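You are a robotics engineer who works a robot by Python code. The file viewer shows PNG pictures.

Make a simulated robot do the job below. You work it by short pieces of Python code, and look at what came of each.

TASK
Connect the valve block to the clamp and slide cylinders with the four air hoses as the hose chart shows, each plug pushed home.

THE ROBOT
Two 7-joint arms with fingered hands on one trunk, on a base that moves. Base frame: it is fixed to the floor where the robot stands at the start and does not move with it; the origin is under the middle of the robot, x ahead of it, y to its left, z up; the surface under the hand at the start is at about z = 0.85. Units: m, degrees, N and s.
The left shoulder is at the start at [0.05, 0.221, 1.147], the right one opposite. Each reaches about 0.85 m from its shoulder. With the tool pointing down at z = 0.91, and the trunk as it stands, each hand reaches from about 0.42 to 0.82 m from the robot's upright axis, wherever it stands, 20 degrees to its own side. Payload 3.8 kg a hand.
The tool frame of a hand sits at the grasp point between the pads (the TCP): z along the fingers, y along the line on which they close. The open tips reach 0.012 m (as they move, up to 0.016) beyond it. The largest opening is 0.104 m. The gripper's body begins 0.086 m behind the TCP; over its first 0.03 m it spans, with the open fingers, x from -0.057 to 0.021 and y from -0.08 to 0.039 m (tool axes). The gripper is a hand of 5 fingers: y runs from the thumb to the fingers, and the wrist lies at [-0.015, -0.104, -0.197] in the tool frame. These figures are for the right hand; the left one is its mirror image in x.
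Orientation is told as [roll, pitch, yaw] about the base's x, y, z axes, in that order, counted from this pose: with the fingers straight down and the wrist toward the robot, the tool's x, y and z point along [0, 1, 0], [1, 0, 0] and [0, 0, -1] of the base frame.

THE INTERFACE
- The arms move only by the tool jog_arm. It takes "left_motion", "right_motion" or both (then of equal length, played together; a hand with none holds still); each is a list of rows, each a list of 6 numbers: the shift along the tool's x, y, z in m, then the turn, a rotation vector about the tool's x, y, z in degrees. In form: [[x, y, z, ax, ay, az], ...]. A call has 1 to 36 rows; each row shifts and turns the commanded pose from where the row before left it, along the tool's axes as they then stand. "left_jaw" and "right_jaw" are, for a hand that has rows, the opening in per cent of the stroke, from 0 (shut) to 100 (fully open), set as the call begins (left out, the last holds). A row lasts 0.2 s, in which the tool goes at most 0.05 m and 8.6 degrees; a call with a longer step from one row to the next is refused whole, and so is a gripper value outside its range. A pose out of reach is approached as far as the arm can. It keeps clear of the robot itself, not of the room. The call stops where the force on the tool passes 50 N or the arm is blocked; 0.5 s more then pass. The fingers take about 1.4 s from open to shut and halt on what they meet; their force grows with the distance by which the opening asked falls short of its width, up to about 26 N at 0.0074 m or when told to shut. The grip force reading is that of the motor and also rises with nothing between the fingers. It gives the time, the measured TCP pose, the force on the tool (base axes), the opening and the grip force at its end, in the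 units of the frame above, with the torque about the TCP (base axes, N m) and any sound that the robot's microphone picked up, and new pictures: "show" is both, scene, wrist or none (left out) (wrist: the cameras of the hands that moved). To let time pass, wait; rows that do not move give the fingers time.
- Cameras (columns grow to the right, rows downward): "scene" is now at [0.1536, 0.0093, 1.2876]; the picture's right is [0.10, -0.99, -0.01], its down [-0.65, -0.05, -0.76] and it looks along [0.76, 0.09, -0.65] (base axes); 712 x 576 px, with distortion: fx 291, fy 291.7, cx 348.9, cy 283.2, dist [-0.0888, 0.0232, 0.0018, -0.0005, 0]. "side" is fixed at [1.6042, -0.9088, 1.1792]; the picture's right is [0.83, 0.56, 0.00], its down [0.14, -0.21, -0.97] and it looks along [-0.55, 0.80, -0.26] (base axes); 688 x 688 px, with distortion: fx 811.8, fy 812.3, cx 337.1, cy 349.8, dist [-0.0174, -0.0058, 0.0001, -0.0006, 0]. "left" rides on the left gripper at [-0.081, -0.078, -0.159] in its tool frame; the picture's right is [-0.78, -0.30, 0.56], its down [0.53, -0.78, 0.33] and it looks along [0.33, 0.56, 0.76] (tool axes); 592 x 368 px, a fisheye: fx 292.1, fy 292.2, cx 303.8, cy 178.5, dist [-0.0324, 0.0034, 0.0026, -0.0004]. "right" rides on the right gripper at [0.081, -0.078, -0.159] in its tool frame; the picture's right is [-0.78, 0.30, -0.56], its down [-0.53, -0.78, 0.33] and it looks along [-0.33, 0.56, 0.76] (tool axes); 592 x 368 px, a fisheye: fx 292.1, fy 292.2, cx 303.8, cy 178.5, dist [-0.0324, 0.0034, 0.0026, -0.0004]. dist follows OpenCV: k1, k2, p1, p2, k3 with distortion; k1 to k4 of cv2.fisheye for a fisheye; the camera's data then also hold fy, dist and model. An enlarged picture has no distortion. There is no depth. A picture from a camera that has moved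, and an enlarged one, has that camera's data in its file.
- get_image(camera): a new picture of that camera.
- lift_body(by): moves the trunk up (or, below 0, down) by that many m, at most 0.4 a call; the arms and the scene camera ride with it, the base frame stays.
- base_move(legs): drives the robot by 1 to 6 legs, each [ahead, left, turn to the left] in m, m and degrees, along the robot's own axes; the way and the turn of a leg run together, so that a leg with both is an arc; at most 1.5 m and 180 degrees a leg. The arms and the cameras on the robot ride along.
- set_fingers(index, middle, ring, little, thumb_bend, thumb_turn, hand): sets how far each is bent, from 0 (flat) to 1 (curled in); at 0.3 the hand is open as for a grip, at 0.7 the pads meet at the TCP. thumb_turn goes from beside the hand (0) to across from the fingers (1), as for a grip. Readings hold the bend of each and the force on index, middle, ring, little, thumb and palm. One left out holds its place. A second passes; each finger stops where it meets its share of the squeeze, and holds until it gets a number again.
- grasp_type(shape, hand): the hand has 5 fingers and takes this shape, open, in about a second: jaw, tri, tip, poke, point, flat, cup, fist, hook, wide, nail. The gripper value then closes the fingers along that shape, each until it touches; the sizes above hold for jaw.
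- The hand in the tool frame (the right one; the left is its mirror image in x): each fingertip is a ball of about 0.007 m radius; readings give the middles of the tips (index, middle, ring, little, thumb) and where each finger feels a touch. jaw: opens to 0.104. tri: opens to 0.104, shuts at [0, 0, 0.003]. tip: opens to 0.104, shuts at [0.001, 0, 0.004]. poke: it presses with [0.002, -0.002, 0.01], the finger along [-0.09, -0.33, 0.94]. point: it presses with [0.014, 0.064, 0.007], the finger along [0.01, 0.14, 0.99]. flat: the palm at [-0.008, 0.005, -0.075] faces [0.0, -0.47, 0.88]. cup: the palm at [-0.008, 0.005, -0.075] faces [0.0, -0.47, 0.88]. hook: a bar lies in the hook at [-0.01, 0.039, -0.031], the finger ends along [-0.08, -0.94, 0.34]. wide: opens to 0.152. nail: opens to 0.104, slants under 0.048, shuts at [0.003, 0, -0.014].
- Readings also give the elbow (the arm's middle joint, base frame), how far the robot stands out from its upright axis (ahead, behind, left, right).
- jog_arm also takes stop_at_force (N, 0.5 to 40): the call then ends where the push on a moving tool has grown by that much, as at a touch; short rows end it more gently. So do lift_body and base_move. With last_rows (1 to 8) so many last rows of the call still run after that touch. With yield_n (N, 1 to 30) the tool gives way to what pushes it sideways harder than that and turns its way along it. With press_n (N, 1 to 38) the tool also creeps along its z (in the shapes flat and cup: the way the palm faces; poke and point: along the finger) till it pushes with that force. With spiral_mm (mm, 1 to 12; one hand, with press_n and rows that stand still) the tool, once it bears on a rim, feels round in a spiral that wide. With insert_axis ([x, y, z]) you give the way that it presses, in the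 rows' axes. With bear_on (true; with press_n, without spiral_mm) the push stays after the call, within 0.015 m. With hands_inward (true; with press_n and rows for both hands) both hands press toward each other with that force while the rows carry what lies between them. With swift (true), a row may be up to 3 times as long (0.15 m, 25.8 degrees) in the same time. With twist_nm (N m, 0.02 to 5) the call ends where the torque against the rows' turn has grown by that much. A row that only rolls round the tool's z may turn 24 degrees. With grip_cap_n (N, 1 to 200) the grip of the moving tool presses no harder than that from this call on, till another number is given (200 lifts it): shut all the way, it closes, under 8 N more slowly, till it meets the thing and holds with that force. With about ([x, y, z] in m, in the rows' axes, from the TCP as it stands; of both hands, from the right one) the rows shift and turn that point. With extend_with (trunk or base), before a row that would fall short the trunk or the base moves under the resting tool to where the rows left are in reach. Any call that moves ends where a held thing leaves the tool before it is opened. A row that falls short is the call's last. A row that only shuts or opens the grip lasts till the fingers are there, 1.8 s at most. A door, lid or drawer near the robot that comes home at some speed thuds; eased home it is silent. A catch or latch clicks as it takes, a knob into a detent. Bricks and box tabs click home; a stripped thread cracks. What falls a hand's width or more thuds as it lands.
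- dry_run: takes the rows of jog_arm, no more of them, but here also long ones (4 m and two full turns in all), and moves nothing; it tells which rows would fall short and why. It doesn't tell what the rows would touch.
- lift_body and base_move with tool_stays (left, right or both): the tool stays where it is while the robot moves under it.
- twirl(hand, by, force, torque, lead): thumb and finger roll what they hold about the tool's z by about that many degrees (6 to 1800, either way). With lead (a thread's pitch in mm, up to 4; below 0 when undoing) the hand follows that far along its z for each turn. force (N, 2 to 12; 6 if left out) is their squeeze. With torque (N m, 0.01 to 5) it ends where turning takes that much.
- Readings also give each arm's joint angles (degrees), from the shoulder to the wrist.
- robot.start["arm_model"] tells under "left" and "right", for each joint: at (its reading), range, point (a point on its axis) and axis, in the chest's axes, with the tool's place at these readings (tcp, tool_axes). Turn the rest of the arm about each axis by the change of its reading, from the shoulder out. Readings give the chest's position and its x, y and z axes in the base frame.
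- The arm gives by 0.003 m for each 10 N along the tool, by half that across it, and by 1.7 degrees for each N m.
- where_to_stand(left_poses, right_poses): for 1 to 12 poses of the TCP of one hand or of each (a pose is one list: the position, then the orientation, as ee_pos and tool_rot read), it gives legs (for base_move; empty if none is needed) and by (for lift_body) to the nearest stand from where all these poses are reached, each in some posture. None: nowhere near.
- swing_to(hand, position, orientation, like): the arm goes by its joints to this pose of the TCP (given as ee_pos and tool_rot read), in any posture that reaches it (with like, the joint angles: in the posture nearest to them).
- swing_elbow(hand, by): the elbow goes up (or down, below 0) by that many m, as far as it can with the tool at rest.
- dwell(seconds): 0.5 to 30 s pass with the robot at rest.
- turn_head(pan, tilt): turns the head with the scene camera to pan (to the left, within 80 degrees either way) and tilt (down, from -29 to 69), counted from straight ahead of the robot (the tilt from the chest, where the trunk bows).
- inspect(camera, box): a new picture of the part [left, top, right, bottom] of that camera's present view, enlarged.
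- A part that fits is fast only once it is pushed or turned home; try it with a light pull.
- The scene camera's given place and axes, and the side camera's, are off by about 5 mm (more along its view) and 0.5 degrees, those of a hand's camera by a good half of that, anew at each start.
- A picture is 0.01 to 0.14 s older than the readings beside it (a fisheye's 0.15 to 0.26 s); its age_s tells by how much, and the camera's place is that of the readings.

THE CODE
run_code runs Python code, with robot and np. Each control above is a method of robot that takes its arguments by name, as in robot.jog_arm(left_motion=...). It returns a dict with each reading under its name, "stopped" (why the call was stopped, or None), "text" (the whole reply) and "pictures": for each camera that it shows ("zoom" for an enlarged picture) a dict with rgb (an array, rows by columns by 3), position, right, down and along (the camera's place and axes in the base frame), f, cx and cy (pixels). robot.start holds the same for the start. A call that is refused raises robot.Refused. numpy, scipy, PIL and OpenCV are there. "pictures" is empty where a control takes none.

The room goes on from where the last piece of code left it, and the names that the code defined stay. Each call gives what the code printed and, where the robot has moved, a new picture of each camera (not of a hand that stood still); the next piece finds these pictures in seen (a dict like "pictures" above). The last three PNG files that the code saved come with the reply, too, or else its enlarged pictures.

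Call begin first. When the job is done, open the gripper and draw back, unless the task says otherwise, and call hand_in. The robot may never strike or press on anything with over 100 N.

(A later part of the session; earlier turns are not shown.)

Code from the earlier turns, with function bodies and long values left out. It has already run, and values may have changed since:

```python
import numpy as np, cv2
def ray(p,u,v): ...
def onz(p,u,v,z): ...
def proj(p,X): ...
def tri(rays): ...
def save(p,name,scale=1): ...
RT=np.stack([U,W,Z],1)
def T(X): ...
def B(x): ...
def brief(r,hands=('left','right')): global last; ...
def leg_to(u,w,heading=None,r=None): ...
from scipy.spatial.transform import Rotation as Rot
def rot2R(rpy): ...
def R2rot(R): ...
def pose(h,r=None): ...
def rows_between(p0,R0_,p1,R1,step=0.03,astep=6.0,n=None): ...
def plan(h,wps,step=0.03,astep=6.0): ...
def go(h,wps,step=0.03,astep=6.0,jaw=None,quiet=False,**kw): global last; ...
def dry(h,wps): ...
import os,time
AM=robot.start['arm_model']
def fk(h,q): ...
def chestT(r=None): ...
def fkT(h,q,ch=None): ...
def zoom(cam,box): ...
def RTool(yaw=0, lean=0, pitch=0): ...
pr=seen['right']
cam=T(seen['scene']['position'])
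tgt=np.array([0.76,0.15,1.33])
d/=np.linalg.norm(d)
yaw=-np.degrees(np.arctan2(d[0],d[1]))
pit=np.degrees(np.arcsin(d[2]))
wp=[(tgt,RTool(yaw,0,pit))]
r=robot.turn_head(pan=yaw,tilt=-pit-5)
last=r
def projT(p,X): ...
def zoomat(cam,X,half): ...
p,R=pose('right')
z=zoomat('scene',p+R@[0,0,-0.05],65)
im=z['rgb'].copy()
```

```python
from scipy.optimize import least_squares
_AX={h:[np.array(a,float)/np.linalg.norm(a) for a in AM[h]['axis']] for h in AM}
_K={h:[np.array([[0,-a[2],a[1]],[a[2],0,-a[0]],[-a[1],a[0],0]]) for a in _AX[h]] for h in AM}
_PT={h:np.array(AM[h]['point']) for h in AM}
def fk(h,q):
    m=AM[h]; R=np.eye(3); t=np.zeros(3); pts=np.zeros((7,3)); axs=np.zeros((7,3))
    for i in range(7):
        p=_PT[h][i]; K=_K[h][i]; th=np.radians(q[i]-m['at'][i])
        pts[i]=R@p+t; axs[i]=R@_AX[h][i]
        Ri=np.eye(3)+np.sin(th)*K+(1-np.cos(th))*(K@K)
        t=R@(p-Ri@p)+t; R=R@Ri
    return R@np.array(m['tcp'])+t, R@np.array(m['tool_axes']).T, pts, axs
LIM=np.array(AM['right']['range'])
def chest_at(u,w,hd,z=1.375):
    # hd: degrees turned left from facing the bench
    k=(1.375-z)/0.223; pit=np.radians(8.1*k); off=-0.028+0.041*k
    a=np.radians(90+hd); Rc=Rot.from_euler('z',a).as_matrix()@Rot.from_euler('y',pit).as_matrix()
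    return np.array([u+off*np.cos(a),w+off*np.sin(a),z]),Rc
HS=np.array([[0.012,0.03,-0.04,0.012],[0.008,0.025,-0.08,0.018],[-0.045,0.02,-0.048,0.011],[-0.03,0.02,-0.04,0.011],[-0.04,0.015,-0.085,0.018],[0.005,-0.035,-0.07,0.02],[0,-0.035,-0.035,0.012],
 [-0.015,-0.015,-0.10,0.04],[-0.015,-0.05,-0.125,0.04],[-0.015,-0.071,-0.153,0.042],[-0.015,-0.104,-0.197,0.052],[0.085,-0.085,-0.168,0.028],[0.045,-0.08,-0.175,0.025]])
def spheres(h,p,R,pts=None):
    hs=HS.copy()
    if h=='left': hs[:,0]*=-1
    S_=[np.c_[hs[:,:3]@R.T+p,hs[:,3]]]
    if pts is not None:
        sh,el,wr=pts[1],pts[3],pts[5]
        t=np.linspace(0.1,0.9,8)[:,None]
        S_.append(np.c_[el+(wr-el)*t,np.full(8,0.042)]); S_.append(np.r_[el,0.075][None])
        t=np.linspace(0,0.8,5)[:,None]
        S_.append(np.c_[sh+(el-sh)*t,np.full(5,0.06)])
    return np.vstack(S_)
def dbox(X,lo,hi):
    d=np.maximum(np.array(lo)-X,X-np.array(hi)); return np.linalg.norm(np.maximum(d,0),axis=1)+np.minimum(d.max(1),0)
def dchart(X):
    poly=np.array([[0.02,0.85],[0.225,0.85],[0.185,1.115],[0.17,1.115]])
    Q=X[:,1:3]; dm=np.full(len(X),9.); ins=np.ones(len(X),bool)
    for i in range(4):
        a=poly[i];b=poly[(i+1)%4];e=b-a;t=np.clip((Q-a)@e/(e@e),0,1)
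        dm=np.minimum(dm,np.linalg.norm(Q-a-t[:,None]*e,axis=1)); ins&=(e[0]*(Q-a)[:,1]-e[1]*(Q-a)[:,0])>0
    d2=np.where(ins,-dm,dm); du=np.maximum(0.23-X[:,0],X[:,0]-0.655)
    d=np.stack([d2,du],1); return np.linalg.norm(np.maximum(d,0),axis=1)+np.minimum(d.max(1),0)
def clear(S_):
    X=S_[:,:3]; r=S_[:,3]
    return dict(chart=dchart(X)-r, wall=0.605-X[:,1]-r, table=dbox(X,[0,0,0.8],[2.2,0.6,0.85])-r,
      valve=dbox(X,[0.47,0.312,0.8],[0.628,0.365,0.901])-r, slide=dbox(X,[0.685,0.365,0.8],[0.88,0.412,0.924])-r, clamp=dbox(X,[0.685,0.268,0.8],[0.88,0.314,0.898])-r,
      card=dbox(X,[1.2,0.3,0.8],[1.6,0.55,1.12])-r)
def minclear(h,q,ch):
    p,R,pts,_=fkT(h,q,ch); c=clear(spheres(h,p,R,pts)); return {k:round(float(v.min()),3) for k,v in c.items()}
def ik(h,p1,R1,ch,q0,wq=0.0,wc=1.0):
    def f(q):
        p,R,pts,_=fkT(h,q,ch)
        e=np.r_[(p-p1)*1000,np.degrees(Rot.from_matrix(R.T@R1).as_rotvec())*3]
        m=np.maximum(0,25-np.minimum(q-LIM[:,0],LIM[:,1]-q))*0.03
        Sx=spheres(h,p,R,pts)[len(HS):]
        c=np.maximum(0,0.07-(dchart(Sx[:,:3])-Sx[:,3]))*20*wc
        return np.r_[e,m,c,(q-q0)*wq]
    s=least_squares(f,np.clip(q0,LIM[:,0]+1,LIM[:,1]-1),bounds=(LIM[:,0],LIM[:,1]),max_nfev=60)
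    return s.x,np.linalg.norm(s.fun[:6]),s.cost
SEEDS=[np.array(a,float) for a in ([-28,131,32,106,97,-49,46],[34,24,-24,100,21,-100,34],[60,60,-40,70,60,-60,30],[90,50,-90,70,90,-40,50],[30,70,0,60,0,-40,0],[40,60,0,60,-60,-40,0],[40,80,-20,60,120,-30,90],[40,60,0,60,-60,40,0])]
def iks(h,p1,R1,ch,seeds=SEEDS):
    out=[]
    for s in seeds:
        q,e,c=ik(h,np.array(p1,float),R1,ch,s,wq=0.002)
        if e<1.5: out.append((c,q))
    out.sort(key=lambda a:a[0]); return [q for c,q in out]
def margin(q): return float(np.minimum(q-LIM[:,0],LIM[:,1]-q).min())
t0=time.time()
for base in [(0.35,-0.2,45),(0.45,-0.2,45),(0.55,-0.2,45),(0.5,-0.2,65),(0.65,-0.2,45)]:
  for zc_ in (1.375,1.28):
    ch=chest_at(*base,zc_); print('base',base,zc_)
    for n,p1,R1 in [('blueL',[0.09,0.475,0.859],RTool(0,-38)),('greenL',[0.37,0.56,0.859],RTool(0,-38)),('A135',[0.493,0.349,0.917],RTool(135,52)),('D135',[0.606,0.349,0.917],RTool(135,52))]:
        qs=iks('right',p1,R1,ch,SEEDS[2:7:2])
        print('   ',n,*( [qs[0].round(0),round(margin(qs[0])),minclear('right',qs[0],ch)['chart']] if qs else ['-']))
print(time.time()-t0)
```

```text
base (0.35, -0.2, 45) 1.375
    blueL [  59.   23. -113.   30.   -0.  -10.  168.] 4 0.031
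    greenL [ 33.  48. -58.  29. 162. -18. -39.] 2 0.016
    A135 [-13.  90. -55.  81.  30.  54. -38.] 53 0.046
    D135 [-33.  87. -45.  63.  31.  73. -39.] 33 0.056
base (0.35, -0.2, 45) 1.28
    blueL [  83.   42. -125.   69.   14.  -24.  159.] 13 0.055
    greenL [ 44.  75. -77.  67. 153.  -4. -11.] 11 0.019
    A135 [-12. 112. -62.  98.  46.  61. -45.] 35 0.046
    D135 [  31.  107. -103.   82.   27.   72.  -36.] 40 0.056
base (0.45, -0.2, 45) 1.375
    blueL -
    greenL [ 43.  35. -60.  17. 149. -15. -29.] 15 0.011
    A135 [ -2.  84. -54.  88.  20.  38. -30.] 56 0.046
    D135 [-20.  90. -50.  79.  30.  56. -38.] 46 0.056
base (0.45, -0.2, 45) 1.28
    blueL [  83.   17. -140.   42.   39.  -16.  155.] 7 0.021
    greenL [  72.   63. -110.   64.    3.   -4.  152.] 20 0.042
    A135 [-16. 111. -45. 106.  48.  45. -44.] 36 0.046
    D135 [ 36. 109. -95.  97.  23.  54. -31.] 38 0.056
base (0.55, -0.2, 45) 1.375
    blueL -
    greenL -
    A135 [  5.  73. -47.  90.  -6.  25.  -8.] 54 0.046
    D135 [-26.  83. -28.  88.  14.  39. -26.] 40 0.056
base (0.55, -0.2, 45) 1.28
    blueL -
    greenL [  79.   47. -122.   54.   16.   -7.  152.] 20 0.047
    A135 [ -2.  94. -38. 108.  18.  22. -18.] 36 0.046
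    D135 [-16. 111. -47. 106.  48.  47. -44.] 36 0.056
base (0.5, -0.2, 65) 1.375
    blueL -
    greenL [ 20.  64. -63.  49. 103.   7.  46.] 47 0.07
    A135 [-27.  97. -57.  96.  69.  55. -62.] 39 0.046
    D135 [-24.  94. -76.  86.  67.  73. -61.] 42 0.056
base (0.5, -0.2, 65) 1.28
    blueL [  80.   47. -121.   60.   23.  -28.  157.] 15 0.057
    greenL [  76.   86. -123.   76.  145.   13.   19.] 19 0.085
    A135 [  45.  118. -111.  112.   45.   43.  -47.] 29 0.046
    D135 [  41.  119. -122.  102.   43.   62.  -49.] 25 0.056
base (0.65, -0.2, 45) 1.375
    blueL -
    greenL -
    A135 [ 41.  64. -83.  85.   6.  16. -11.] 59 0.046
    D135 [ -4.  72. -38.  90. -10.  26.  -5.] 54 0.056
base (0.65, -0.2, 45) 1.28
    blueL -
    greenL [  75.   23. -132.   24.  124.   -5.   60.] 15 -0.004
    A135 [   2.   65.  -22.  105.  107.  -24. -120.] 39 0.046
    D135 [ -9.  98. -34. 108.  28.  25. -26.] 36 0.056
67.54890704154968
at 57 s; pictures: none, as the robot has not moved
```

```python
pr=robot.get_image(camera='right')['pictures']['right']
im=cv2.resize(pr['rgb'][200:368,40:280],None,fx=3,fy=3,interpolation=cv2.INTER_CUBIC); save(im,'a.png')
for n,uv,z_ in [('L',(100,258),0.25),('R',(214,270),0.22),('R2',(208,300),0.22),('back',(178,335),0.25),('L2',(104,295),0.22),('linkL',(115,290),0.45),('linkR',(183,298),0.45),('link2L',(88,340),0.85),('link2R',(188,352),0.85)]:
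    print(n,T(onz(pr,*uv,z_))-[0.5984,-0.3308,0])
print(last['stands out'])
```

```text
L [-0.261   0.0979  0.25  ]
R [0.2711 0.1186 0.22  ]
R2 [ 0.2565 -0.0346  0.22  ]
back [ 0.1195 -0.2268  0.25  ]
L2 [-0.2486 -0.0896  0.22  ]
linkL [-0.1426  0.047   0.45  ]
linkR [0.128  0.0588 0.45  ]
link2L [-0.1411  0.0588  0.85  ]
link2R [0.1281 0.0713 0.85  ]
[0.548, 0.368, 0.531, 0.445]
at 57 s; pictures: a.png
```

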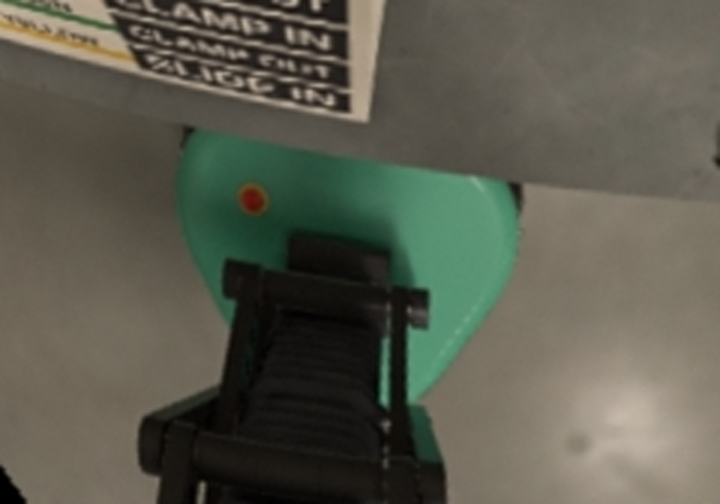

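```python
t0=time.time()
sd2=[np.array(a,float) for a in ([20,64,-63,49,103,7,46],[40,80,-80,60,60,-20,100])]
for base in [(0.30,-0.23,60),(0.30,-0.23,80),(0.38,-0.23,80),(0.25,-0.23,70)]:
  for zc_ in (1.32,1.24):
    ch=chest_at(*base,zc_); print('base',base,zc_)
    for n,p1,R1 in [('blueL',[0.09,0.475,0.859],RTool(0,-38)),('yelL',[0.22,0.53,0.859],RTool(0,-38)),('A135',[0.493,0.349,0.917],RTool(135,52))]:
        qs=iks('right',p1,R1,ch,sd2 if n!='A135' else [np.array([-13,90,-55,81,30,54,-38.])])
        print('   ',n,*( [qs[0].round(0),round(margin(qs[0])),minclear('right',qs[0],ch)['chart'],fkT('right',qs[0],ch)[2][3].round(2)] if qs else ['-']))
print(time.time()-t0)
```

```text
base (0.3, -0.23, 60) 1.32
    blueL [ 49.  68. -89.  73.  -4. -21. 159.] 13 0.053 [0.43 0.25 1.23]
    yelL [ 40.  78. -88.  66. 117.  10.  40.] 47 0.069 [0.48 0.24 1.25]
    A135 [-31. 100. -75.  78.  64.  86. -54.] 29 0.046 [0.52 0.23 1.33]
base (0.3, -0.23, 60) 1.24
    blueL [  96.   78. -131.   90.    7.  -25.  156.] 16 0.049 [0.45 0.26 1.22]
    yelL [-24.  97. -22.  83. 136.  11.  29.] 28 0.07 [0.49 0.25 1.25]
    A135 [-15. 113. -92.  89.  62.  91. -54.] 24 0.046 [0.5  0.24 1.32]
base (0.3, -0.23, 80) 1.32
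    blueL [  9.  90. -70.  84. 150.  29.  27.] 14 0.103 [0.35 0.28 1.29]
    yelL [  2.  92. -84.  72. 115.  34.  72.] 49 0.126 [0.36 0.28 1.3 ]
    A135 [-44.  79. -91.  66.  87. 109. -58.] 6 0.046 [0.43 0.26 1.26]
base (0.3, -0.23, 80) 1.24
    blueL [-12. 111. -55.  99. 149.  32.  43.] 15 0.103 [0.31 0.28 1.31]
    yelL [  5. 108. -86.  87. 114.  36.  76.] 39 0.099 [0.35 0.28 1.3 ]
    A135 -
base (0.38, -0.23, 80) 1.32
    blueL [-16.  74. -21.  77.  -3. -25. 156.] 16 0.058 [0.45 0.26 1.22]
    yelL [  8.  90. -75.  72. 126.  24.  54.] 38 0.122 [0.44 0.28 1.29]
    A135 [ -13.   92. -112.   83.   83.   99.  -62.] 16 0.046 [0.46 0.28 1.3 ]
base (0.38, -0.23, 80) 1.24
    blueL [  81.   98. -119.   93.    5.  -27.  161.] 11 0.056 [0.45 0.28 1.23]
    yelL [  3. 106. -72.  87. 128.  26.  59.] 36 0.095 [0.42 0.28 1.29]
    A135 [   1.  104. -127.   92.   76.  102.  -61.] 13 0.046 [0.45 0.28 1.29]
base (0.25, -0.23, 70) 1.32
    blueL [  54.   86. -110.   83.  149.   25.   19.] 15 0.094 [0.37 0.27 1.28]
    yelL [  7.  89. -76.  70. 103.  26.  70.] 58 0.112 [0.4  0.26 1.29]
    A135 [-42.  84. -85.  62.  78. 104. -55.] 11 0.046 [0.44 0.24 1.27]
base (0.25, -0.23, 70) 1.24
    blueL [-17. 108. -42.  98. 149.  28.  32.] 15 0.097 [0.34 0.27 1.3 ]
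    yelL [  7. 106. -76.  85. 106.  28.  73.] 41 0.095 [0.39 0.26 1.29]
    A135 [  -9.   94. -125.   72.   78.  113.  -58.] 2 0.046 [0.41 0.26 1.24]
18.423684120178223
at 57 s; pictures: none, as the robot has not moved
```

```python
def hdT(r=None): return (r or last)['robot x, y, heading'][2]-46.6
def drive(u,w,hd=None,**kw):
    global last
    leg=leg_to(u,w); legs=[]
    if np.hypot(leg[0],leg[1])>0.003: legs.append(leg)
    if hd is not None and abs(hd-hdT())>0.5: legs.append([0,0,float(hd-hdT())])
    r=robot.base_move(legs=legs,**kw); brief(r); return r
r=go('right',[([0.76,0.15,1.33],RTool(-22,0,0))],jaw=30)
r=robot.lift_body(by=-0.055); brief(r); print(r['chest axes'])
r=drive(0.30,-0.36,75)
r=robot.turn_head(pan=-65,tilt=45); last=r; print(r['stands out'])
```

```text
t 57.9 stopped None
  right T [0.7613 0.1485 1.3306] rot [0.0, -0.5, 24.5] F [0.4, 0.0, -0.8] op 0.0314 gf 0.1 q [-37.3, 138.8, 55.7, 111.0, 88.9, -76.7, 84.9] elbT [ 0.9935 -0.1593  1.5518]
  base T [ 0.5984 -0.3308] 47.2 chest [ 0.5984 -0.3582  1.3745] trunk [-0.445, 0.011]
t 59.2 stopped None
  left T [0.3572 0.1674 1.2347] rot [0.0, 0.1, 47.0] F [-0.8, -0.8, -0.5] op 0.0379 gf 0.1 q [94.3, 64.2, -74.8, 111.9, 71.2, -81.3, 47.1] elbT [ 0.1251 -0.1625  1.3398]
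  right T [0.7606 0.1507 1.2768] rot [0.0, -0.5, 24.5] F [-0.5, 0.9, -0.9] op 0.0314 gf 0.0 q [-24.8, 146.6, 41.9, 111.4, 98.2, -66.1, 84.3] elbT [ 0.9614 -0.1798  1.5414]
  base T [ 0.5985 -0.3307] 47.2 chest [ 0.599  -0.3531  1.3198] trunk [-0.39, 0.066]
[[0.6817, 0.7315, -0.0133], [-0.7316, 0.6817, -0.0001], [0.009, 0.0098, 0.9999]]
t 64.9 stopped None
  left T [-0.2367 -0.4566  1.2333] rot [0.0, 0.1, 121.4] F [0.1, 0.4, -0.1] op 0.0379 gf 0.0 q [94.2, 64.3, -75.1, 112.0, 71.1, -81.0, 47.2] elbT [ 0.02   -0.7675  1.3365]
  right T [-0.1111 -0.0716  1.2746] rot [-0.2, -0.4, 99.0] F [-0.6, 0.9, 0.0] op 0.0314 gf 0.1 q [-24.9, 146.7, 41.8, 111.5, 98.1, -66.1, 84.4] elbT [0.2618 0.0345 1.5369]
  base T [ 0.3093 -0.3545] 121.5 chest [ 0.3304 -0.3637  1.3198] trunk [-0.389, 0.067]
[0.548, 0.383, 0.543, 0.441]
at 66 s; pictures: scene, right, left, side
```

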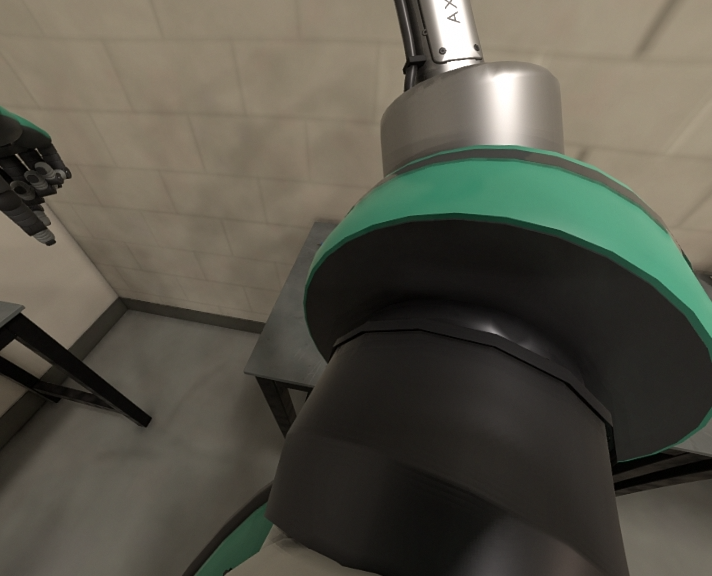

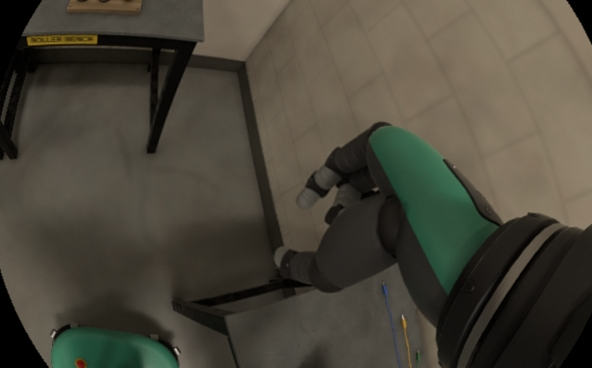

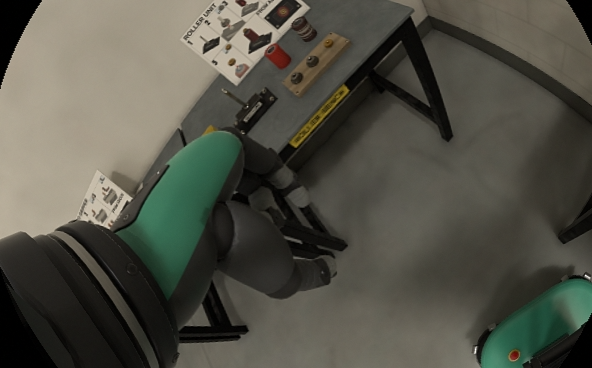

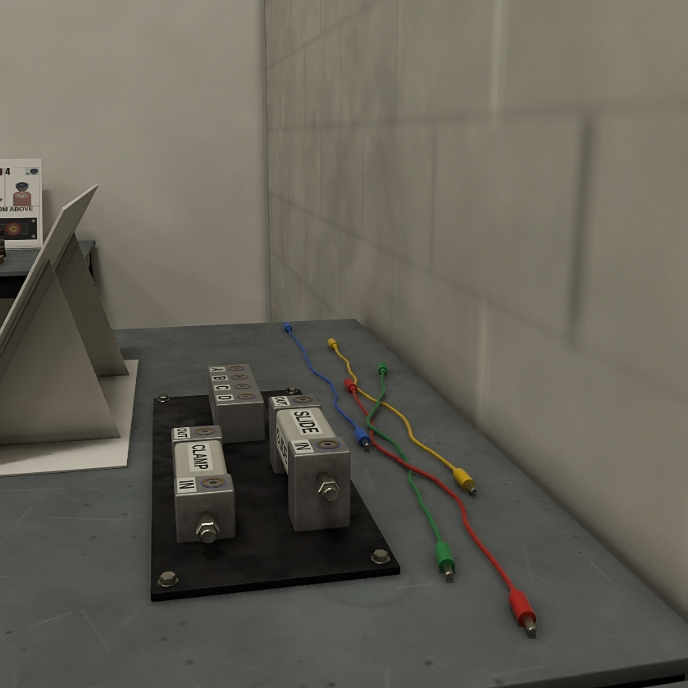

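```python
ch=chestT()
p1=np.array([0.08,0.28,1.20]); R1=RTool(0,-38)
for s in ([9,90,-70,84,150,29,27],[-20,130,0,90,130,-20,60],[-10,120,-40,90,140,30,40]):
    q,e,c=ik('right',p1,R1,ch,np.array(s,float),wq=0.003); print(q.round(0),e,minclear('right',q,ch),fkT('right',q,ch)[2][3])
chf=chest_at(0.33,-0.23,75,1.32)
q=np.array([9,90,-70,84,150,29,27.])
for z_ in (0.859,0.95,1.05,1.15,1.2):
    q,e,c=ik('right',np.array([0.09,0.475,z_]),R1,chf,q,wq=0.003); print(z_,q.round(0),round(e,2),minclear('right',q,chf),fkT('right',q,chf)[2][3])
print(dry('right',[(p1,R1)])['text'])
```

```text
[  9. 147. -52. 122. 164.   9.  36.] 20.152280240493948 {'chart': 0.141, 'wall': 0.271, 'table': 0.339, 'valve': 0.43, 'slide': 0.581, 'clamp': 0.58, 'card': 0.864} [0.412  0.0279 1.552 ]
[ 52. 125. -61. 124.  59. -41. 117.] 0.002751770358009574 {'chart': 0.15, 'wall': 0.282, 'table': 0.349, 'valve': 0.438, 'slide': 0.524, 'clamp': 0.507, 'card': 0.703} [0.5184 0.0774 1.4219]
[ 38. 130. -54. 124.  59. -33. 125.] 0.014835858459236182 {'chart': 0.15, 'wall': 0.282, 'table': 0.349, 'valve': 0.438, 'slide': 0.571, 'clamp': 0.555, 'card': 0.74} [0.4998 0.0657 1.4657]
0.859 [  65.   82. -119.   80.  161.   26.   13.] 0.03 {'chart': 0.098, 'wall': 0.087, 'table': 0.008, 'valve': 0.216, 'slide': 0.393, 'clamp': 0.405, 'card': 0.752} [0.3884 0.2785 1.2748]
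0.95 [-47. 123. -26.  95. 157.  32.  49.] 0.02 {'chart': 0.127, 'wall': 0.087, 'table': 0.099, 'valve': 0.263, 'slide': 0.441, 'clamp': 0.454, 'card': 0.849} [0.3058 0.2655 1.3972]
1.05 [-28. 137. -41. 105. 153.  26.  59.] 0.02 {'chart': 0.151, 'wall': 0.087, 'table': 0.199, 'valve': 0.333, 'slide': 0.484, 'clamp': 0.501, 'card': 0.852} [0.3053 0.2263 1.4806]
1.15 [-12. 146. -48. 109. 146.  14.  65.] 0.02 {'chart': 0.208, 'wall': 0.087, 'table': 0.299, 'valve': 0.41, 'slide': 0.541, 'clamp': 0.537, 'card': 0.852} [0.3418 0.182  1.5387]
1.2 [ -1. 147. -48. 109. 164.   4.  42.] 1.3 {'chart': 0.212, 'wall': 0.086, 'table': 0.349, 'valve': 0.448, 'slide': 0.571, 'clamp': 0.537, 'card': 0.849} [0.3825 0.1684 1.5506]
every row is in reach
right fingertips at the last pose, as now bent (base frame): [[0.626, 0.068, 1.197], [0.636, 0.021, 1.231], [0.646, 0.007, 1.227], [0.656, -0.003, 1.226], [0.595, 0.033, 1.197]]
at 66 s; pictures: scene, side
```

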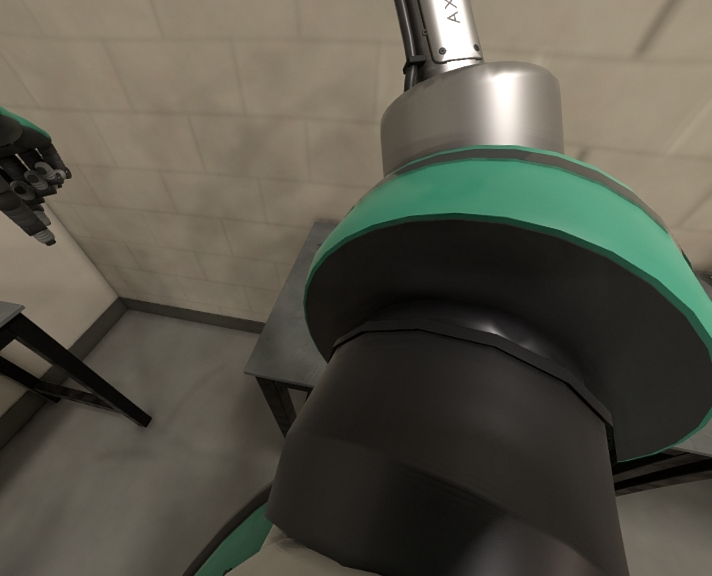

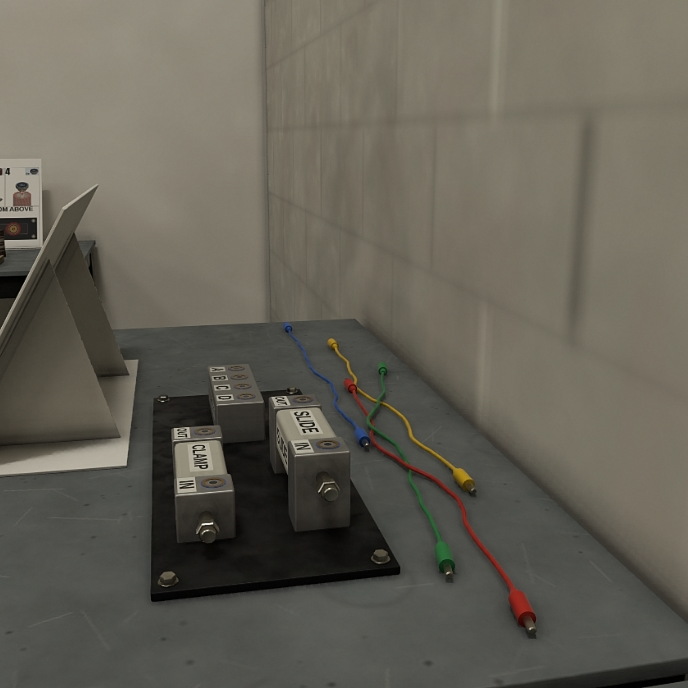

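```python
def status(h):
    q=np.array(last[h+'_joint angles']); p,R=pose(h); _,_,pts,_=fkT(h,q)
    c=clear(spheres(h,p,R,pts)); return {k:round(float(v.min()),3) for k,v in c.items()}
def ggo(h,p1,R1=None,chunk=3,step=0.025,astep=5.0,minchart=0.025,minwall=0.012,jaw=None,verbose=False,**kw):
    global last
    p,R=pose(h); p1=p if p1 is None else np.array(p1,float); R1=R if R1 is None else R1
    rows=rows_between(p,R,p1,R1,step,astep)
    worst={}
    for i in range(0,len(rows),chunk):
        a={h+'_motion':rows[i:i+chunk]}
        if jaw is not None and i==0: a[h+'_jaw']=jaw
        r=robot.jog_arm(**a,**kw); last=r; s=status(h)
        for k in s: worst[k]=min(worst.get(k,9),s[k])
        if verbose: print('   ',pose(h)[0],r[h+'_joint angles'],s['chart'],s['wall'])
        if r['stopped'] or s['chart']<minchart or s['wall']<minwall:
            brief(r,(h,)); print(s); raise RuntimeError('guard: '+str(r['stopped']))
    p,R=pose(h); ep=np.linalg.norm(p-p1); ea=np.degrees(np.linalg.norm(Rot.from_matrix(R.T@R1).as_rotvec()))
    brief(r,(h,)); print('  err %.4f m %.1f deg'%(ep,ea),'worst',worst)
    if ep>0.008 or ea>3: print(r['text'][:600]); raise RuntimeError('fell short')
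    return r
r=ggo('right',[0.06,0.28,1.22],RTool(0,-38),verbose=True)
r=drive(0.33,-0.23,75); print(status('right'))
ch=chestT(); q0=np.array(last['right_joint angles'])
p1=np.array([0.10,0.43,1.05]); R1=RTool(0,-38)
q,e,c=ik('right',p1,R1,ch,np.array([-28,137,-41,105,153,26,59.]),wq=0.003); print(q.round(0),e)
for t in np.linspace(0,1,6):
    qq=q0+(q-q0)*t; print(fkT('right',qq,ch)[0],minclear('right',qq,ch))
```

```text
[-0.0794 -0.0073  1.2665] [-21.9, 128.7, 38.9, 121.0, 84.7, -71.1, 93.1] 0.289 0.436
    [-0.0473  0.0576  1.254 ] [-13.3, 111.2, 29.9, 127.1, 73.2, -75.7, 96.9] 0.241 0.398
    [-0.0146  0.1278  1.2446] [-2.6, 83.2, 24.7, 129.3, 56.9, -89.1, 90.0] 0.106 0.381
    [0.0175 0.1914 1.2345] [-8.8, 64.1, 37.2, 128.3, 45.0, -93.0, 82.8] 0.026 0.367
    [0.05   0.2565 1.2222] [-11.3, 53.5, 45.4, 124.2, 39.3, -90.3, 79.5] 0.011 0.304
t 72.4 stopped None
  right T [0.05   0.2565 1.2222] rot [35.8, -0.7, 49.5] F [0.5, 0.6, 0.4] op 0.0314 gf 0.1 q [-11.3, 53.5, 45.4, 124.2, 39.3, -90.3, 79.5] elbT [0.4265 0.0974 1.161 ]
  base T [ 0.3093 -0.3545] 121.5 chest [ 0.3308 -0.3619  1.3195] trunk [-0.389, 0.067]
{'chart': 0.011, 'wall': 0.304, 'table': 0.237, 'valve': 0.265, 'slide': 0.366, 'clamp': 0.331, 'card': 0.725}
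Traceback (most recent call last):
  File "code21", line 22, in <module>
    r=ggo('right',[0.06,0.28,1.22],RTool(0,-38),verbose=True)
  File "code21", line 17, in ggo
    brief(r,(h,)); print(s); raise RuntimeError('guard: '+str(r['stopped']))
                             ^^^^^^^^^^^^^^^^^^^^^^^^^^^^^^^^^^^^^^^^^^^^^^^
RuntimeError: guard: None
at 72 s; pictures: scene, right, side
```

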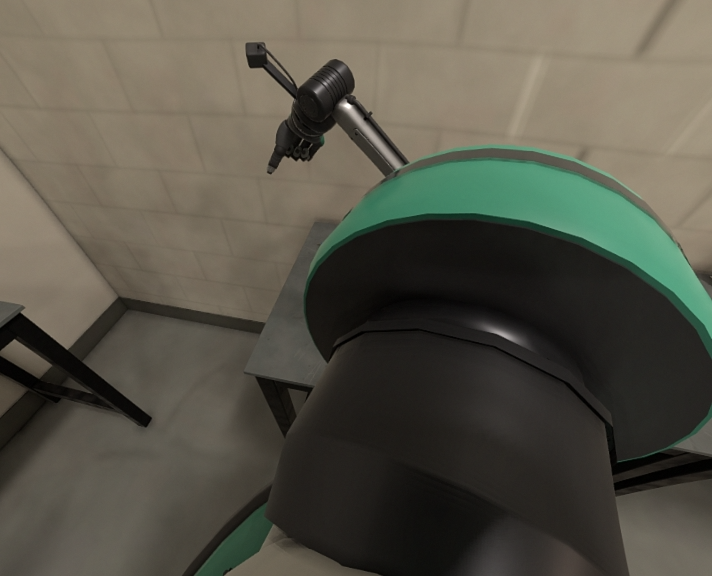

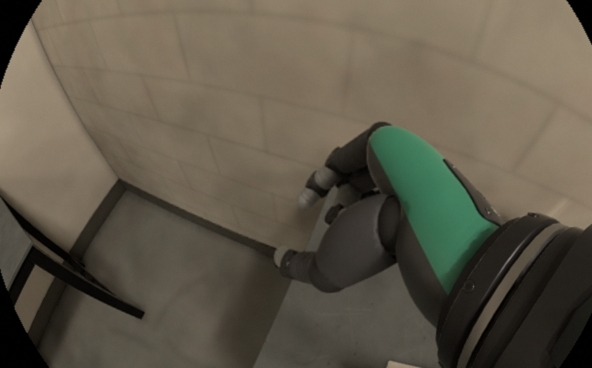

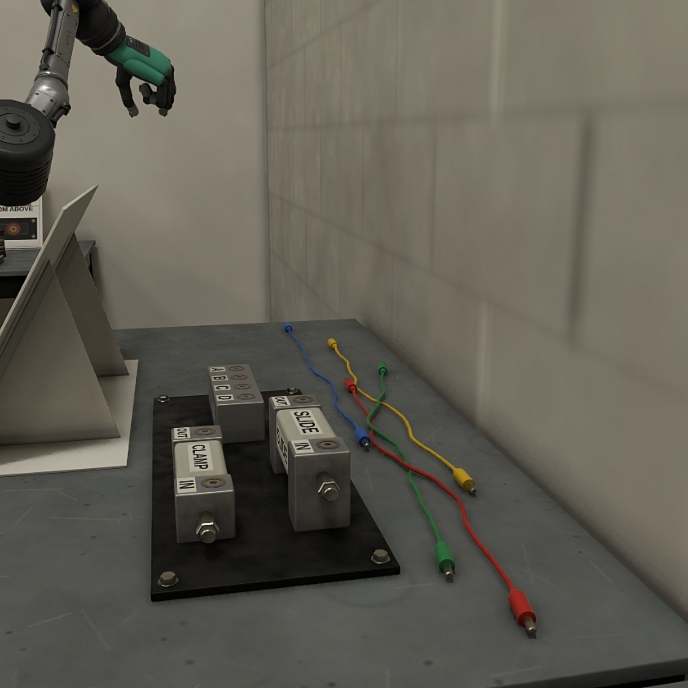

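```python
r=robot.swing_elbow(hand='right',by=0.25); brief(r,('right',)); print(status('right')); print(r['text'][:300])
def armchart(h):
    q=np.array(last[h+'_joint angles']); p,R=pose(h); _,_,pts,_=fkT(h,q)
    Sx=spheres(h,p,R,pts)[len(HS):]
    return float((dchart(Sx[:,:3])-Sx[:,3]).min())
def ggo(h,p1,R1=None,chunk=2,step=0.025,astep=5.0,minchart=0.025,minwall=0.012,jaw=None,verbose=False,keep=0.07,tol=(0.008,3),**kw):
    global last
    p,R=pose(h); p1=p if p1 is None else np.array(p1,float); R1=R if R1 is None else R1
    rows=rows_between(p,R,p1,R1,step,astep)
    worst={}; nsw=0
    for i in range(0,len(rows),chunk):
        a={h+'_motion':rows[i:i+chunk]}
        if jaw is not None and i==0: a[h+'_jaw']=jaw
        r=robot.jog_arm(**a,**kw); last=r; s=status(h)
        for k in s: worst[k]=min(worst.get(k,9),s[k])
        if verbose: print('   ',pose(h)[0],r[h+'_joint angles'],s['chart'],s['wall'],round(armchart(h),3))
        if r['stopped'] or s['chart']<minchart or s['wall']<minwall:
            brief(r,(h,)); print(s); raise RuntimeError('guard: '+str(r['stopped']))
        if armchart(h)<keep:
            r=robot.swing_elbow(hand=h,by=0.06); last=r; nsw+=1
            if verbose: print('     swing',r[h+'_joint angles'],round(armchart(h),3),r['stopped'])
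    p,R=pose(h); ep=np.linalg.norm(p-p1); ea=np.degrees(np.linalg.norm(Rot.from_matrix(R.T@R1).as_rotvec()))
    brief(r,(h,)); print('  err %.4f m %.1f deg'%(ep,ea),'swings',nsw,'worst',worst)
    if ep>tol[0] or ea>tol[1]: print(r['text'][:600]); raise RuntimeError('fell short')
    return r
```

```text
t 74.3 stopped None
  right T [0.0493 0.2554 1.224 ] rot [35.7, -1.0, 49.6] F [-1.0, 0.9, 0.1] op 0.0314 gf 0.1 q [-63.2, 67.6, 79.4, 124.3, 53.1, -71.7, 97.2] elbT [0.4943 0.111  1.2809]
  base T [ 0.3093 -0.3545] 121.5 chest [ 0.3294 -0.3639  1.3225] trunk [-0.389, 0.067]
{'chart': 0.1, 'wall': 0.306, 'table': 0.355, 'valve': 0.354, 'slide': 0.402, 'clamp': 0.38, 'card': 0.673}
time: 74.3
left_ee_pos: [-0.123, -0.2672, 1.2332]
left_tool_rot: [0.1, 0.2, 121.4]
left_ft_force: [0.2, 0.1, -0.3]
left_moment: [0.01, 0.0, -0.02]
left_opening: 0.0379
left_grasp_force: 0.1
left_shape: tip
left_bend: [0.54, 0.93, 0.95, 0.96, 0.55, 1.0]
left_finger forces: [0.1, 0.0, 0.1, 0.1, 0.0, 0
at 74 s; pictures: scene, side
```

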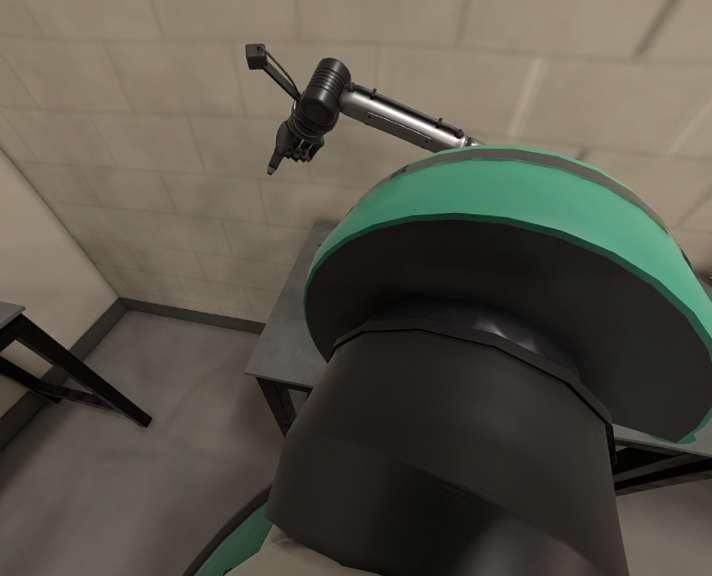

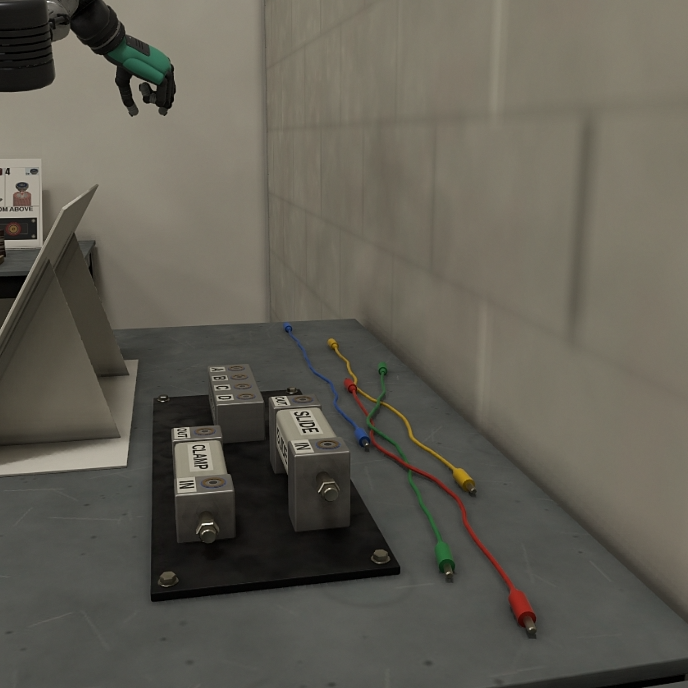

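```python
r=drive(0.33,-0.23,75); print(status('right'))
def sim_swing(h,p1,R1,seed,wq=0.003):
    ch=chestT(); q0=np.array(last[h+'_joint angles'])
    q,e,c=ik(h,np.array(p1,float),R1,ch,np.array(seed,float),wq=wq); print(q.round(0),round(e,2))
    for t in np.linspace(0,1,7):
        qq=q0+(q-q0)*t; f_=fkT(h,qq,ch); print(f_[0].round(3),f_[2][3].round(2),minclear(h,qq,ch))
    return q
def swing(h,p1,R1,q):
    r=robot.swing_to(hand=h,position=[float(a) for a in B(p1)],orientation=[float(a) for a in R2rot(RT@R1)],like=[float(a) for a in q]); brief(r,(h,)); print(status(h)); return r
p1=np.array([0.10,0.43,1.05]); R1=RTool(0,-38)
q=sim_swing('right',p1,R1,[-28,137,-41,105,153,26,59.])
```

```text
t 76.1 stopped None
  left T [-0.2171 -0.331   1.2339] rot [0.1, 0.2, 121.4] F [-1.1, 0.7, 0.1] op 0.0379 gf 0.0 q [93.9, 64.4, -75.2, 112.1, 70.9, -80.7, 47.3] elbT [ 0.0443 -0.6462  1.3371]
  right T [0.0707 0.3823 1.2223] rot [35.7, -0.9, 49.6] F [0.5, 0.2, -1.3] op 0.0314 gf 0.0 q [-63.1, 67.7, 79.3, 124.3, 53.0, -71.7, 97.2] elbT [0.5125 0.2365 1.2833]
  base T [ 0.3275 -0.2278] 121.6 chest [ 0.3516 -0.2365  1.3215] trunk [-0.392, 0.065]
{'chart': 0.097, 'wall': 0.179, 'table': 0.353, 'valve': 0.309, 'slide': 0.338, 'clamp': 0.343, 'card': 0.631}
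[-28. 140. -42. 115. 159.  32.  53.] 0.02
[0.07  0.382 1.223] [0.52 0.24 1.28] {'chart': 0.097, 'wall': 0.179, 'table': 0.353, 'valve': 0.309, 'slide': 0.338, 'clamp': 0.343, 'card': 0.631}
[-0.018  0.232  1.147] [0.46 0.27 1.29] {'chart': 0.12, 'wall': 0.265, 'table': 0.29, 'valve': 0.32, 'slide': 0.368, 'clamp': 0.379, 'card': 0.684}
[-0.034  0.117  1.094] [0.41 0.28 1.32] {'chart': 0.125, 'wall': 0.252, 'table': 0.224, 'valve': 0.349, 'slide': 0.413, 'clamp': 0.427, 'card': 0.738}
[-0.023  0.073  1.047] [0.37 0.28 1.36] {'chart': 0.096, 'wall': 0.251, 'table': 0.169, 'valve': 0.392, 'slide': 0.466, 'clamp': 0.48, 'card': 0.788}
[-0.008  0.116  1.002] [0.34 0.27 1.4 ] {'chart': 0.065, 'wall': 0.262, 'table': 0.126, 'valve': 0.389, 'slide': 0.521, 'clamp': 0.524, 'card': 0.831}
[0.025 0.246 0.984] [0.32 0.25 1.45] {'chart': 0.052, 'wall': 0.277, 'table': 0.12, 'valve': 0.342, 'slide': 0.52, 'clamp': 0.522, 'card': 0.848}
[0.1  0.43 1.05] [0.31 0.21 1.5 ] {'chart': 0.111, 'wall': 0.132, 'table': 0.199, 'valve': 0.326, 'slide': 0.477, 'clamp': 0.489, 'card': 0.848}
at 76 s; pictures: scene, right, left, side
```

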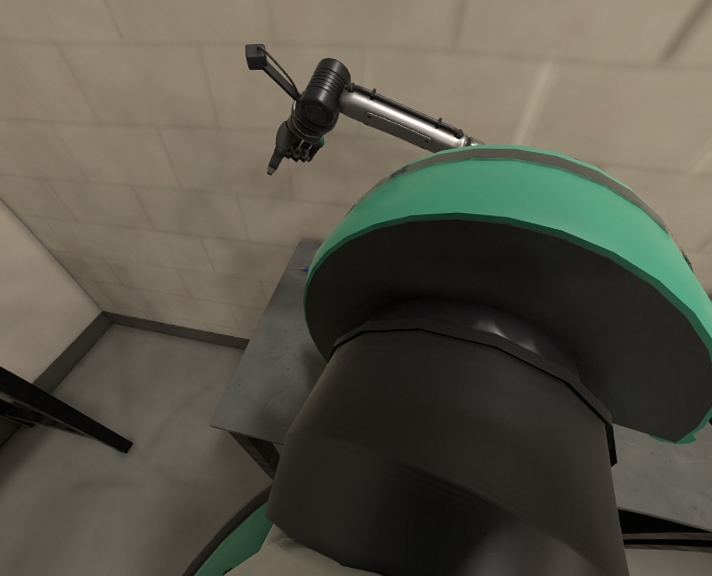

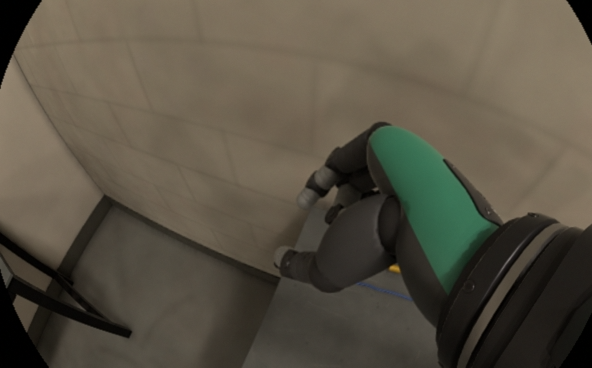

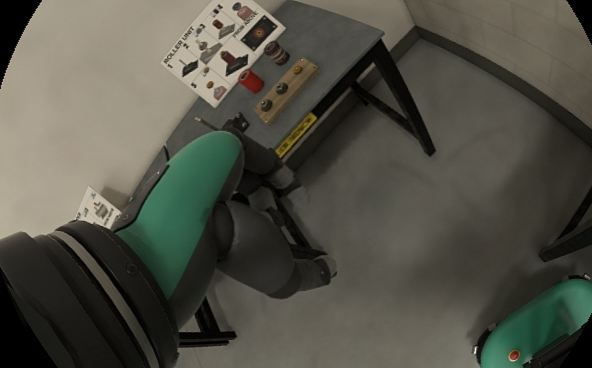

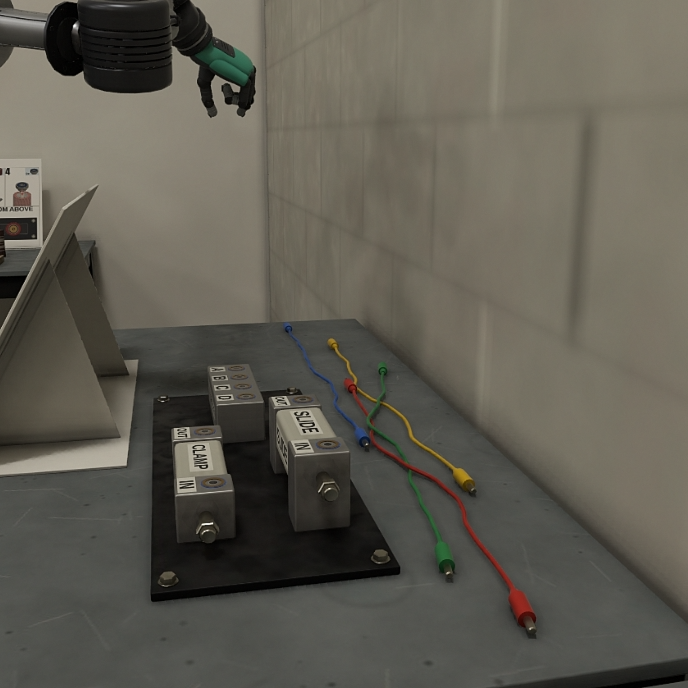

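```python
def jpath(h,q1,n=6,lift=0.0,want=None):
    ch=chestT(); q0=np.array(last[h+'_joint angles'],float)
    pa=fkT(h,q0,ch)[0]; pb=fkT(h,q1,ch)[0]; out=[]
    want=want or dict(chart=0.09,wall=0.07,table=0.08,valve=0.06,slide=0.06,clamp=0.06,card=0.1)
    for t in np.linspace(0,1,n+1)[1:-1]:
        ql=q0+(q1-q0)*t; pl=pa+(pb-pa)*t+[0,0,lift*np.sin(np.pi*t)]
        def f(q):
            p,R,pts,_=fkT(h,q,ch); c=clear(spheres(h,p,R,pts))
            return np.r_[(p-pl)*300,(q-ql)*0.3,np.concatenate([np.maximum(0,want[k]-c[k])*500 for k in c]),np.maximum(0,10-np.minimum(q-LIM[:,0],LIM[:,1]-q))]
        out.append(least_squares(f,np.clip(ql,LIM[:,0]+1,LIM[:,1]-1),bounds=(LIM[:,0],LIM[:,1]),max_nfev=30).x)
    out.append(np.array(q1,float)); qa=q0
    for q in out:
        m=[minclear(h,qa+(q-qa)*s,ch) for s in (0.33,0.66,1)]
        print(q.round(0),fkT(h,q,ch)[0].round(3),{k:min(a[k] for a in m) for k in m[0]}); qa=q
    return out
def jrun(h,qs):
    global last
    for q in qs:
        p,R,_,_=fkT(h,q); U_,_,V_=np.linalg.svd(R); R=U_@V_
        r=robot.swing_to(hand=h,position=[float(a) for a in B(p)],orientation=[float(a) for a in R2rot(RT@R)],like=[float(a) for a in q]); last=r
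        dq=np.abs(np.array(r[h+'_joint angles'])-q).max(); s=status(h)
        print('  t',r['time'],r['stopped'],r[h+'_joint angles'],'dq %.0f'%dq,s['chart'],s['wall'])
        if r['stopped'] or s['chart']<0.025 or dq>30: raise RuntimeError('swing guard')
    brief(r,(h,))
qs=jpath('right',q,6,lift=0.03)
```

```text
[-57.  68.  74. 115.  67. -69.  88.] [0.068 0.391 1.207] {'chart': 0.088, 'wall': 0.154, 'table': 0.343, 'valve': 0.299, 'slide': 0.331, 'clamp': 0.336, 'card': 0.632}
[-56.  68.  71. 104.  85. -63.  78.] [0.066 0.4   1.187] {'chart': 0.086, 'wall': 0.13, 'table': 0.319, 'valve': 0.297, 'slide': 0.33, 'clamp': 0.334, 'card': 0.634}
[-15. 137. -13. 100.  97. -55.  69.] [0.076 0.407 1.158] {'chart': 0.147, 'wall': 0.151, 'table': 0.267, 'valve': 0.351, 'slide': 0.413, 'clamp': 0.427, 'card': 0.734}
[-10. 139. -32. 102. 118. -24.  64.] [0.081 0.416 1.125] {'chart': 0.215, 'wall': 0.128, 'table': 0.293, 'valve': 0.431, 'slide': 0.571, 'clamp': 0.537, 'card': 0.846}
[-14. 139. -45. 111. 142.  14.  61.] [0.088 0.425 1.087] {'chart': 0.161, 'wall': 0.126, 'table': 0.235, 'valve': 0.367, 'slide': 0.508, 'clamp': 0.525, 'card': 0.846}
[-28. 140. -42. 115. 159.  32.  53.] [0.1  0.43 1.05] {'chart': 0.111, 'wall': 0.128, 'table': 0.199, 'valve': 0.326, 'slide': 0.477, 'clamp': 0.489, 'card': 0.848}
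at 76 s; pictures: none, as the robot has not moved
```

```python
jrun('right',qs)
r=ggo('right',[0.10,0.47,0.92],RTool(0,-38),verbose=True,jaw=30)
```

```text
t 77.8 None [-51.5, 67.1, 70.5, 114.3, 66.2, -70.5, 86.4] dq 5 0.079 0.153
  t 78.8 None [-52.0, 67.2, 69.0, 104.1, 83.8, -65.0, 77.7] dq 4 0.077 0.132
  t 81.5 None [-13.8, 134.0, -11.4, 100.0, 93.6, -57.3, 70.2] dq 3 0.217 0.155
  t 82.7 None [-7.6, 136.1, -31.1, 102.6, 112.9, -26.5, 66.9] dq 5 0.217 0.131
  t 84.1 None [-14.9, 138.8, -44.7, 111.4, 141.4, 15.0, 61.7] dq 1 0.158 0.129
  t 85.2 None [-25.9, 138.9, -41.8, 114.5, 160.0, 31.0, 50.6] dq 3 0.11 0.135
t 85.2 stopped None
  right T [0.0993 0.4274 1.0527] rot [38.0, 0.0, 46.7] F [0.4, -0.8, -0.5] op 0.0316 gf 0.0 q [-25.9, 138.9, -41.8, 114.5, 160.0, 31.0, 50.6] elbT [0.3165 0.2131 1.5008]
  base T [ 0.3274 -0.2282] 121.6 chest [ 0.3514 -0.2393  1.3234] trunk [-0.392, 0.065]
    [0.0989 0.4415 1.0091] [-33.2, 131.4, -37.0, 107.6, 159.5, 32.6, 48.4] 0.106 0.12 0.116
    [0.0984 0.4576 0.9643] [-43.5, 124.4, -29.0, 99.3, 158.1, 33.2, 47.3] 0.115 0.104 0.117
    [0.1004 0.4712 0.9184] [-56.1, 116.9, -16.8, 90.2, 156.1, 32.2, 44.6] 0.115 0.091 0.115
t 87.9 stopped None
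  right T [0.1004 0.4712 0.9184] rot [38.0, 0.1, 46.8] F [0.0, -0.8, -0.2] op 0.0316 gf 0.1 q [-56.1, 116.9, -16.8, 90.2, 156.1, 32.2, 44.6] elbT [0.3237 0.2688 1.3658]
  base T [ 0.3274 -0.2281] 121.6 chest [ 0.3508 -0.2397  1.3233] trunk [-0.392, 0.065]
  err 0.0020 m 0.2 deg swings 0 worst {'chart': 0.106, 'wall': 0.091, 'table': 0.067, 'valve': 0.235, 'slide': 0.421, 'clamp': 0.432, 'card': 0.836}
at 88 s; pictures: scene, right, side
```

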